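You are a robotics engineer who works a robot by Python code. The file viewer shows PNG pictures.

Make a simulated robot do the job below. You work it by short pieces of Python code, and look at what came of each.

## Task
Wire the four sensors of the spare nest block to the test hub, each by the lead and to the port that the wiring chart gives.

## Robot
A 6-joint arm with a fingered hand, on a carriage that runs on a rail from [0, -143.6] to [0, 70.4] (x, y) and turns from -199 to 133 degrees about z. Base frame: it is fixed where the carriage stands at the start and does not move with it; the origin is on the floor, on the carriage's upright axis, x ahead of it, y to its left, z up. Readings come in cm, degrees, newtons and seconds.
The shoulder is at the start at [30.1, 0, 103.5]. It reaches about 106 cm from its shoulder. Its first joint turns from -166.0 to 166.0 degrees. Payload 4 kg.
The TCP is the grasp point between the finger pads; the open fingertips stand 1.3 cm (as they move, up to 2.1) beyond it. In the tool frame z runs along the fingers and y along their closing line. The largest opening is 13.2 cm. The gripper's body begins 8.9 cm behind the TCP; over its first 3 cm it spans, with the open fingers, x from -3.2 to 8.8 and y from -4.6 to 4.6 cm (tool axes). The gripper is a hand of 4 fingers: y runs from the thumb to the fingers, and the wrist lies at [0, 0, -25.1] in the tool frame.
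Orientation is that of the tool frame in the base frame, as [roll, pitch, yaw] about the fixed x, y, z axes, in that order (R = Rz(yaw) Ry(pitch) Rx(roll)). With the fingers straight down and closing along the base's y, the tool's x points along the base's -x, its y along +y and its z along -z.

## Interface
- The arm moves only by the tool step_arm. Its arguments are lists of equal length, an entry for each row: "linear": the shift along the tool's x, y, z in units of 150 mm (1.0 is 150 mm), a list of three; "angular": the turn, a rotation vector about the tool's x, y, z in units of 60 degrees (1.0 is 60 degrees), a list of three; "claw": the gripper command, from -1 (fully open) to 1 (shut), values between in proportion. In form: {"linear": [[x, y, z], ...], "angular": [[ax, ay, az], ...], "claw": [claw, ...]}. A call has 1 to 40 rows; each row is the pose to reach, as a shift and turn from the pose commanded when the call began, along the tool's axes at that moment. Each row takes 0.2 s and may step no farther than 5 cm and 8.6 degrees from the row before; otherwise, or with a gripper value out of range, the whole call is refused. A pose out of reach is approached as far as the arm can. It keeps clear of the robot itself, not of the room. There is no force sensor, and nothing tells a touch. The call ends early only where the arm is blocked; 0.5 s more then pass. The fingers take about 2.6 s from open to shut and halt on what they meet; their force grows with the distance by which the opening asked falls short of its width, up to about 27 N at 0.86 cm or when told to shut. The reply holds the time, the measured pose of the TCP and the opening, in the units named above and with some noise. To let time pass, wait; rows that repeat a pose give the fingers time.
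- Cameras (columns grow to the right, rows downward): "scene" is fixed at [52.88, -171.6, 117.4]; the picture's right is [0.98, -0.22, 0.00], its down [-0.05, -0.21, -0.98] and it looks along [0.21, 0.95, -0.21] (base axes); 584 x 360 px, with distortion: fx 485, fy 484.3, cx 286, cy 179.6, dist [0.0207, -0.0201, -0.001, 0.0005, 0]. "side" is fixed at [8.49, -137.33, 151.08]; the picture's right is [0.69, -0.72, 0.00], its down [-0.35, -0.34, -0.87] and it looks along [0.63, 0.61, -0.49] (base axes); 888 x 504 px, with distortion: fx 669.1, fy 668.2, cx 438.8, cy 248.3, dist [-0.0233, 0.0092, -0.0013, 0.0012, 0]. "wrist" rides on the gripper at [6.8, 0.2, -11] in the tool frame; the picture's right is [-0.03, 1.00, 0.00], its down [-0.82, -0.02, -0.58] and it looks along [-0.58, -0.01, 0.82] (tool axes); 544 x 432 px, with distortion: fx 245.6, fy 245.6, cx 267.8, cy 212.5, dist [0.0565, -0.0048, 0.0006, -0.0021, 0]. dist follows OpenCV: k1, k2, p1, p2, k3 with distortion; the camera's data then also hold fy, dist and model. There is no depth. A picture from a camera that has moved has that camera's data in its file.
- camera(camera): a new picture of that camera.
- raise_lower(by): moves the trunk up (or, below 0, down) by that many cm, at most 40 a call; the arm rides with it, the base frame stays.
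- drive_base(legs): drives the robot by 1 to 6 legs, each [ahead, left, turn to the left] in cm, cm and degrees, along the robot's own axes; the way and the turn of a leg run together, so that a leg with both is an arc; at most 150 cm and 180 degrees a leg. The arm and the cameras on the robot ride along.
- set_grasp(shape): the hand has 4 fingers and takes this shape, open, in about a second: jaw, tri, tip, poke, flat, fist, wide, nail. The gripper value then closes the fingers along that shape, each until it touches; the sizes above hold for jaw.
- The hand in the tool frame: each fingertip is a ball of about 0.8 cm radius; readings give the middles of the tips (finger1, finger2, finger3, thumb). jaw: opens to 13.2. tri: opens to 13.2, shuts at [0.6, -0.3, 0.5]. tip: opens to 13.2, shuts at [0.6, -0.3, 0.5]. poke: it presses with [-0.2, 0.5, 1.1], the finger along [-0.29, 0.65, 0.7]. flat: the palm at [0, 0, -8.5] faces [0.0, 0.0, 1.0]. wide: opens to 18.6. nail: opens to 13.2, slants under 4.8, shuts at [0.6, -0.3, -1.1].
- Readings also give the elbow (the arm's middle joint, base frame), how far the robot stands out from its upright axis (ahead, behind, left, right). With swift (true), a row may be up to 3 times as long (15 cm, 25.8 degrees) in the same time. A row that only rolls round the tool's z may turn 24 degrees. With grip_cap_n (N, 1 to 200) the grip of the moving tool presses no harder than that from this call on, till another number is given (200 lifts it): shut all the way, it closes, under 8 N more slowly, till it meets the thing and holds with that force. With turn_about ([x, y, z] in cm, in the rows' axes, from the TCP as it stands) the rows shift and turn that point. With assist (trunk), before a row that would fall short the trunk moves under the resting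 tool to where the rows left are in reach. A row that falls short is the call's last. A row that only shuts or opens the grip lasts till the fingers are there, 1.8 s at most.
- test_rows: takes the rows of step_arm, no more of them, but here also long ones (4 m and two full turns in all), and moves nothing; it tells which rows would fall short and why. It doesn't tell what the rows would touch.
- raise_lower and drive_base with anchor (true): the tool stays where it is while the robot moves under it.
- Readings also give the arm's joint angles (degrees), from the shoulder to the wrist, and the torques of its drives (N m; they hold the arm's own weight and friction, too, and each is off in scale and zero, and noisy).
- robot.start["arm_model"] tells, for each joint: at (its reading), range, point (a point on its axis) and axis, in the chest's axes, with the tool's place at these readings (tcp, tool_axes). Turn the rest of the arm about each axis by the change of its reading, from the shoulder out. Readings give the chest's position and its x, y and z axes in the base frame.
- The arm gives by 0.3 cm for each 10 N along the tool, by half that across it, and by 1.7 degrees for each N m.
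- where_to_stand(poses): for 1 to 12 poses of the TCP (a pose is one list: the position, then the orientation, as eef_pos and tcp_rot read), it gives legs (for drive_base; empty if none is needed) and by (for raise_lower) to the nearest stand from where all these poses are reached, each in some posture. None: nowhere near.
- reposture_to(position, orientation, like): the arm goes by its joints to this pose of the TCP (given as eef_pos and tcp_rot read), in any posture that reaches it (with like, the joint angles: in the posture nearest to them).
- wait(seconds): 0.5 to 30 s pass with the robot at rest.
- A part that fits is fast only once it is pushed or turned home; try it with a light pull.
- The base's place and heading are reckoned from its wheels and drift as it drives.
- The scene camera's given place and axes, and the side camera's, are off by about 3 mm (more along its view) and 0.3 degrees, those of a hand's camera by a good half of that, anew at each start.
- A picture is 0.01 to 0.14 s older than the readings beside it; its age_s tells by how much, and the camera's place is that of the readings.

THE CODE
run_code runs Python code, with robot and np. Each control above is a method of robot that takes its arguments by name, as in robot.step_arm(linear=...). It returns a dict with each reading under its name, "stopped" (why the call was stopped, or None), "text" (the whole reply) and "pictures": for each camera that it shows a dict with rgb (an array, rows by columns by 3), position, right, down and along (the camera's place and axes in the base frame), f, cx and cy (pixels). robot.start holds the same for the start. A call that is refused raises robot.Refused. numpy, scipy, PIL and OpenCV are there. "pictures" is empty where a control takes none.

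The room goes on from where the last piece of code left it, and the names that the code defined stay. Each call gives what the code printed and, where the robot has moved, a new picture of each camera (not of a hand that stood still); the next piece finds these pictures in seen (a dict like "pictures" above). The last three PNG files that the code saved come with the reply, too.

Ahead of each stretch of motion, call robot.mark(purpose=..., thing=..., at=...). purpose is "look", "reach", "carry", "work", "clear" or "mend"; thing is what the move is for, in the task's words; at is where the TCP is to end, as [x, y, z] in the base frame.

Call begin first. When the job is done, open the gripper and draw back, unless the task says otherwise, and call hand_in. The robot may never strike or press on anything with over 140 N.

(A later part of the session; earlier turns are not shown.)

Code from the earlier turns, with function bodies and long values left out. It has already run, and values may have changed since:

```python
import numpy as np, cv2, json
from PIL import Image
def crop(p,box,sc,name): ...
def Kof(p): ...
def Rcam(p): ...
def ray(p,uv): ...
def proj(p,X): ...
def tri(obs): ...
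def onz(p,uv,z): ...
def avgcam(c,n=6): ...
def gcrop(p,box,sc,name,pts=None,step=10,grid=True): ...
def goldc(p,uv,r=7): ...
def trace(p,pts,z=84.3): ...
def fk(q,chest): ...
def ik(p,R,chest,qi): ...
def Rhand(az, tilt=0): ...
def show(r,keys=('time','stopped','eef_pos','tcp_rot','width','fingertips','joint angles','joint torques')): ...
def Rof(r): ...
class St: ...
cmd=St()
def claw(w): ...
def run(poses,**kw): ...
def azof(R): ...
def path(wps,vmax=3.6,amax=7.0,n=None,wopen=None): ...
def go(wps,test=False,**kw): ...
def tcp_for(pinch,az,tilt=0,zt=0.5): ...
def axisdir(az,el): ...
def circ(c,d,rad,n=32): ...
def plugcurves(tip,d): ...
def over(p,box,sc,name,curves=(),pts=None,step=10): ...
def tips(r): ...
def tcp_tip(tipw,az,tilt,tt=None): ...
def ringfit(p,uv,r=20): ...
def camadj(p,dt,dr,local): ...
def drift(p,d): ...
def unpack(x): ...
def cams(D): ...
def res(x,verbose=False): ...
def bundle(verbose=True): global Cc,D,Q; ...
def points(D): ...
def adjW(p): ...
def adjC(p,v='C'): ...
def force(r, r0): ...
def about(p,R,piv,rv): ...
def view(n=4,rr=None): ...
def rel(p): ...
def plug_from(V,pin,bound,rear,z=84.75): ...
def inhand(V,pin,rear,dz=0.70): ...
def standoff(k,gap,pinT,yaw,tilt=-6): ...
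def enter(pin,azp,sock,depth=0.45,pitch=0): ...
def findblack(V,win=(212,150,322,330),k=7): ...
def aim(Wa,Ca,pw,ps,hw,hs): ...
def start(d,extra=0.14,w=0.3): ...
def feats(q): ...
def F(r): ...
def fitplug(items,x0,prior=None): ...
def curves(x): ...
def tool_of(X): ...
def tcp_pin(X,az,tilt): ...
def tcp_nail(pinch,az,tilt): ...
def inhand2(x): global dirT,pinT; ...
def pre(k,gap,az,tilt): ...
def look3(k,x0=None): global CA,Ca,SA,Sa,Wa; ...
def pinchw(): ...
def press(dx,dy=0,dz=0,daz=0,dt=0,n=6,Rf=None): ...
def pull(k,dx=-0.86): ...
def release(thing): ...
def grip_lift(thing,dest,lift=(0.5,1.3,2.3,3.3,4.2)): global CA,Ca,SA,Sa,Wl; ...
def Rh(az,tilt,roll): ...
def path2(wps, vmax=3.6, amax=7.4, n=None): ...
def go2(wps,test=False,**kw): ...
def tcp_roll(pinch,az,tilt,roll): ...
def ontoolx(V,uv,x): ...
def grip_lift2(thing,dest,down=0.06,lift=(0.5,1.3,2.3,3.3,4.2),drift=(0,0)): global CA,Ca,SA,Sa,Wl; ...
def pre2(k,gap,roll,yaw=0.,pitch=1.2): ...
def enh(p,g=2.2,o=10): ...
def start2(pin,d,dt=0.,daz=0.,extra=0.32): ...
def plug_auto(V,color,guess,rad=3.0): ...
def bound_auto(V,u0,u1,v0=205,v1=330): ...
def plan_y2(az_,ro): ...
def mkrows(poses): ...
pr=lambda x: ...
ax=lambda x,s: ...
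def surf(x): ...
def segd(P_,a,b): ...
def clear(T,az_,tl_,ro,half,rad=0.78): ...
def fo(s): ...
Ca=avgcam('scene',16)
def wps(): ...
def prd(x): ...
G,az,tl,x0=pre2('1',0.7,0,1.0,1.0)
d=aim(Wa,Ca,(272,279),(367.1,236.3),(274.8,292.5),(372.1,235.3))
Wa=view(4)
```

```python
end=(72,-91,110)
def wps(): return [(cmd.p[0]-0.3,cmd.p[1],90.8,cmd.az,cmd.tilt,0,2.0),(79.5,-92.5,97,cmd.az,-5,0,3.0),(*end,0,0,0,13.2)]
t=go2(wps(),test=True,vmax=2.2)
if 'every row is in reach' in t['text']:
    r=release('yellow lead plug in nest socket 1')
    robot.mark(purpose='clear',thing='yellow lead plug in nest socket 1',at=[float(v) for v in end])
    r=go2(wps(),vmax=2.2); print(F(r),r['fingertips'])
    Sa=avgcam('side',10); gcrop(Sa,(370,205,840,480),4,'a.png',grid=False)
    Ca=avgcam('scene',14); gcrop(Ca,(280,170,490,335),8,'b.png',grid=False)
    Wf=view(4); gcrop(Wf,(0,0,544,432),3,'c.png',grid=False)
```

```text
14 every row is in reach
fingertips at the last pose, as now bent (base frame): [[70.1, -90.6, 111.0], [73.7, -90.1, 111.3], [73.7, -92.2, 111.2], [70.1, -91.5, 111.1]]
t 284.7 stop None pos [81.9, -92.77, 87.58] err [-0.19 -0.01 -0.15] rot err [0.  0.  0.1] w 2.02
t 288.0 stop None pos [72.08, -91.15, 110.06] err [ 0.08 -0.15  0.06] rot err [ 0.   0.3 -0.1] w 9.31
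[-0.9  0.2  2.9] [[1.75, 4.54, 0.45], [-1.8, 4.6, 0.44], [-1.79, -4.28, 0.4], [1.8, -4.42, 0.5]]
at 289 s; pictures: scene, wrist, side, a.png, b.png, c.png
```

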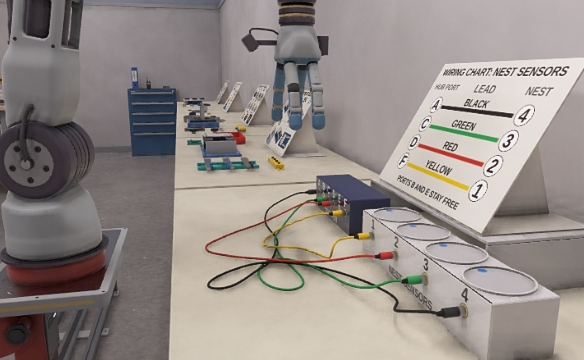

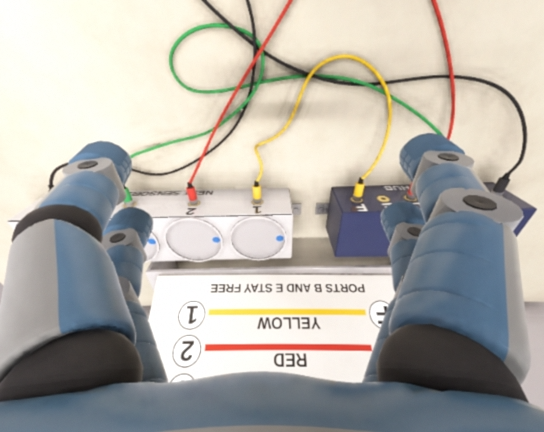

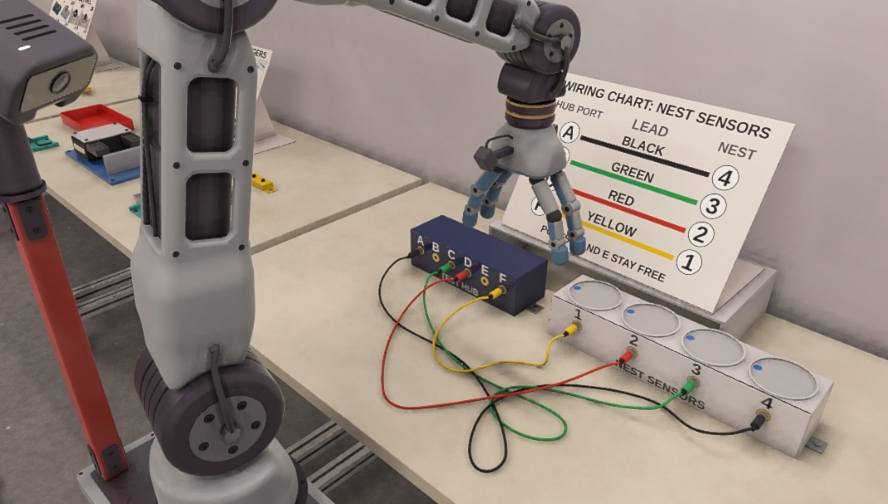

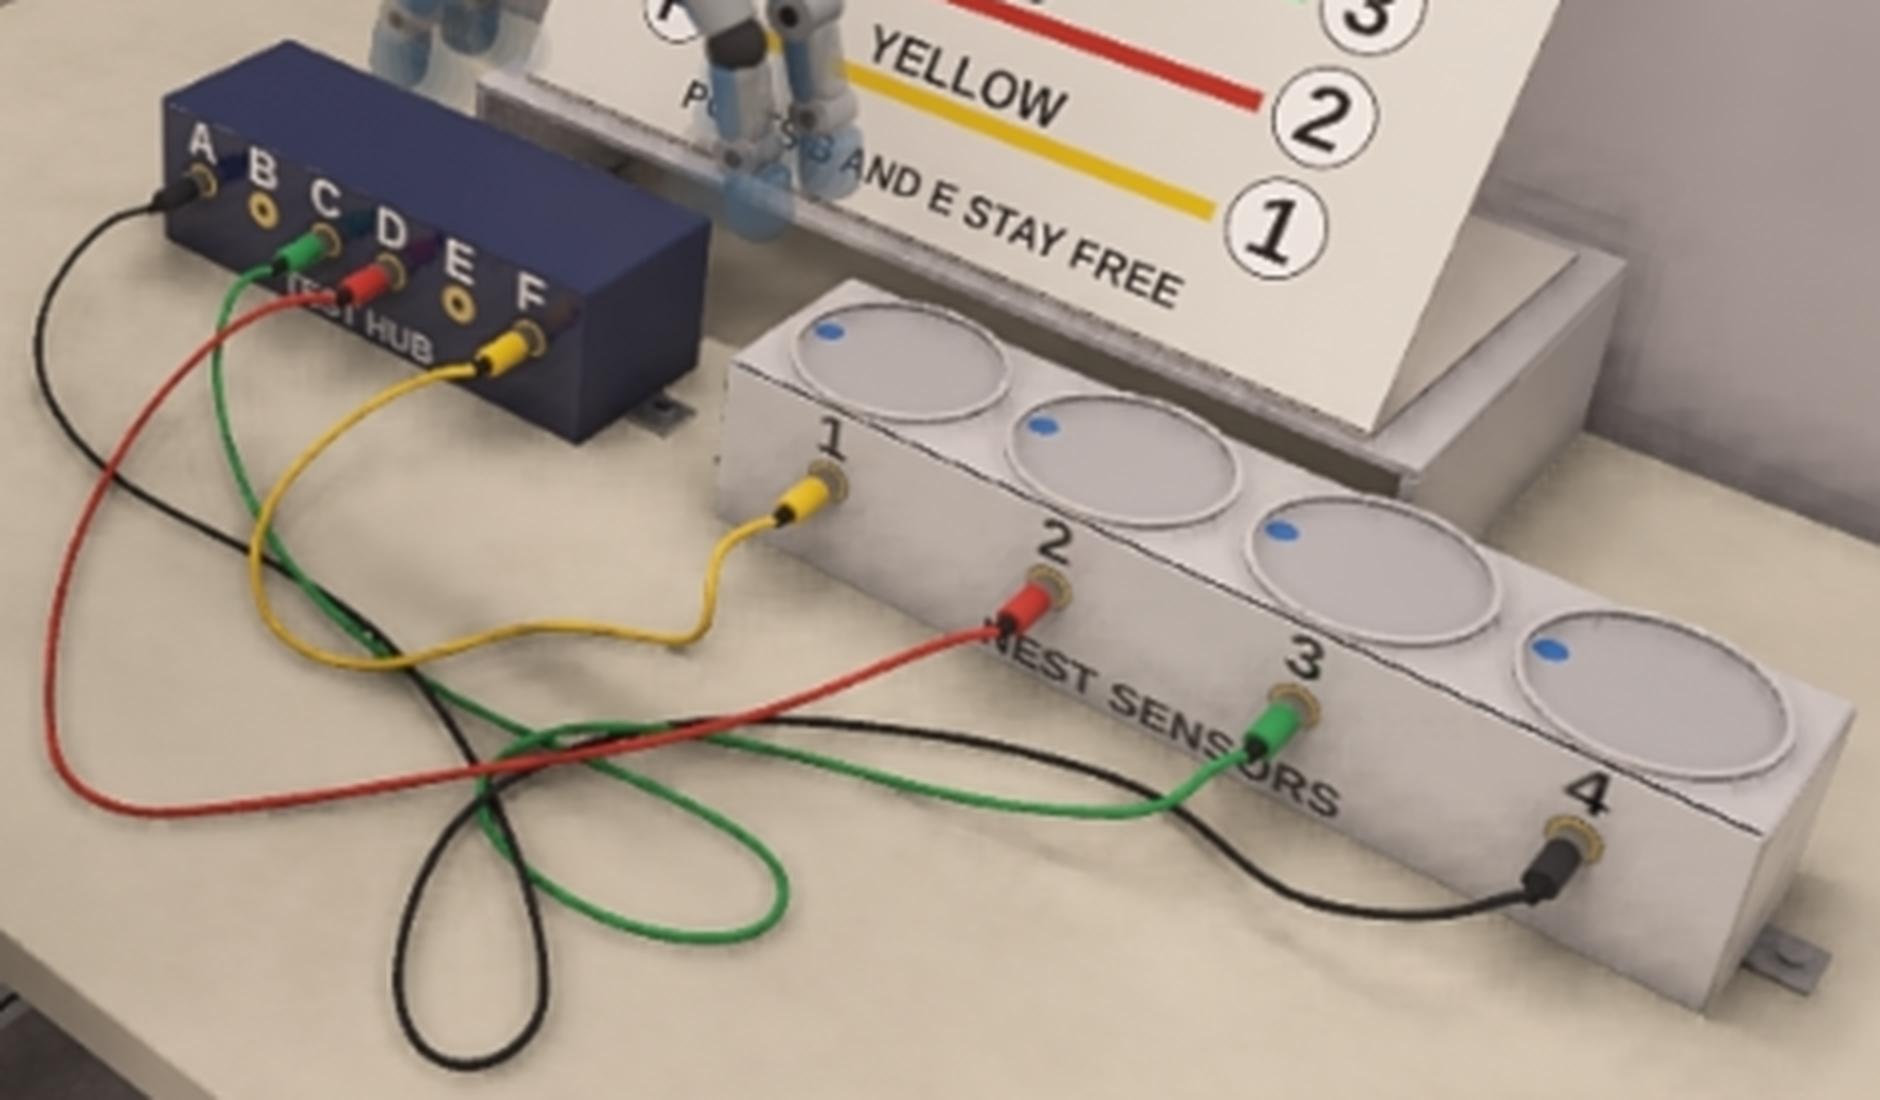

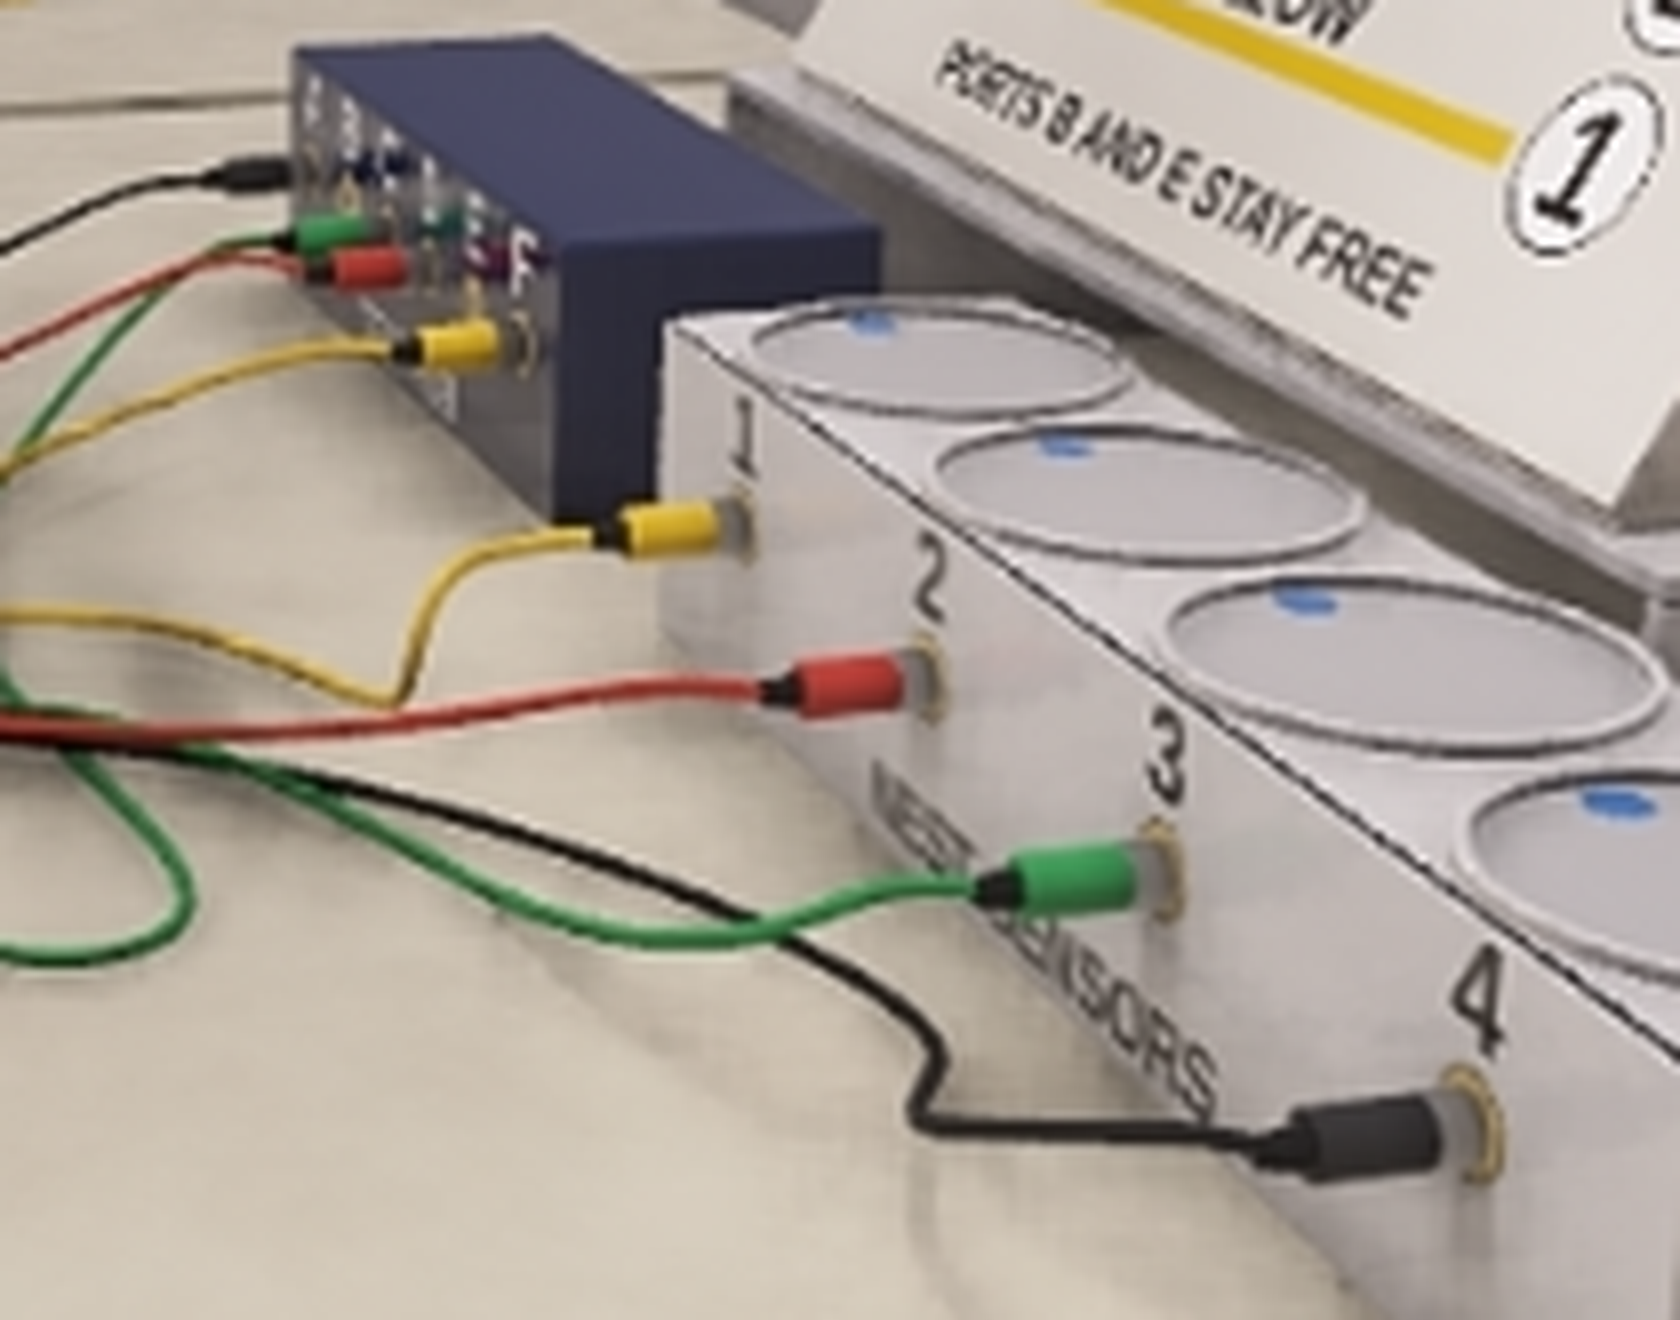

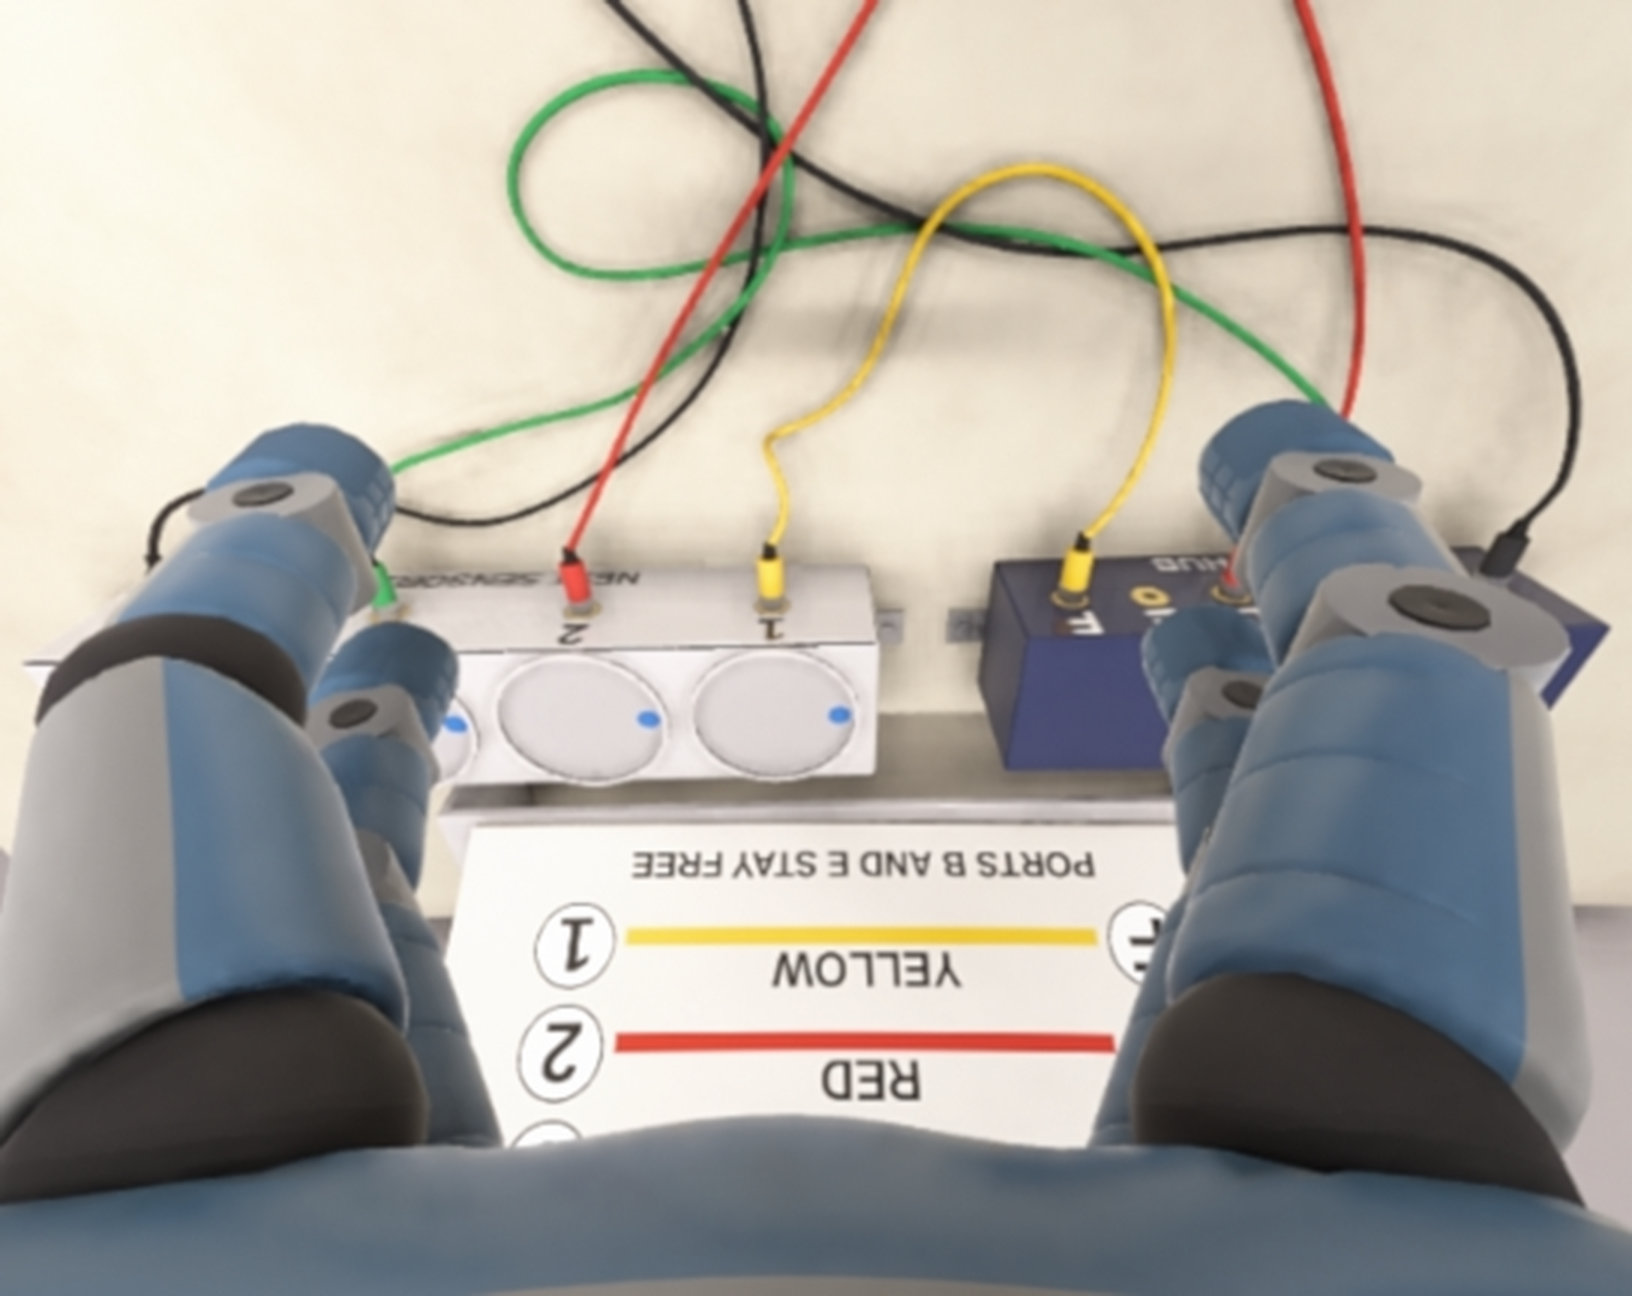

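```python
Ca=avgcam('scene',20); CA=adjC(Ca); out=Image.new('RGB',(1680,840),'white')
for i,k in enumerate('ACDF1234'):
    u,v=proj(CA,Q[k]).round().astype(int); s=14 if k.isalpha() else 12; w=420//s
    s={'3':10,'4':10}.get(k,s); w=420//s
    over(enh(CA,1.3),(u-int(w*.8),v-w//2,u-int(w*.8)+w,v-w//2+w),s,'t.png',plugcurves(Q[k]+[0.9,0,0],np.array([1.,0,0]))[2:],step=100)
    out.paste(Image.open('t.png'),((i%4)*420,(i//4)*420))
out.save('a.png')
```

```text
at 289 s; pictures: t.png, a.png
```

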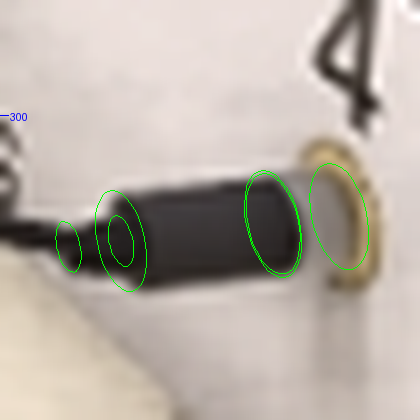

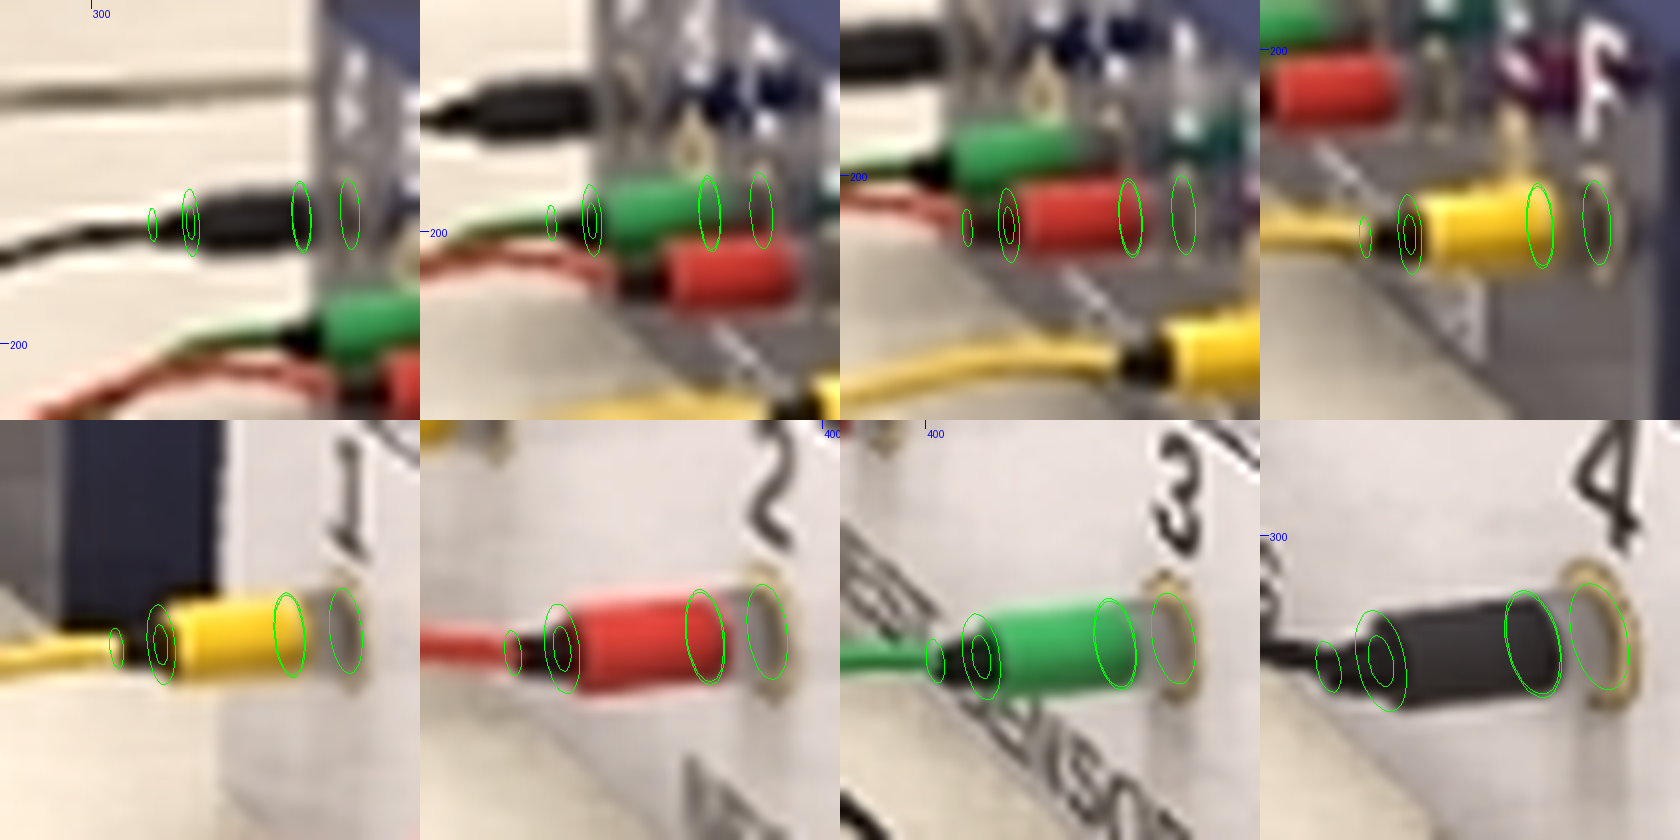

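Request:
hand_in()

```text
Handed in.
```

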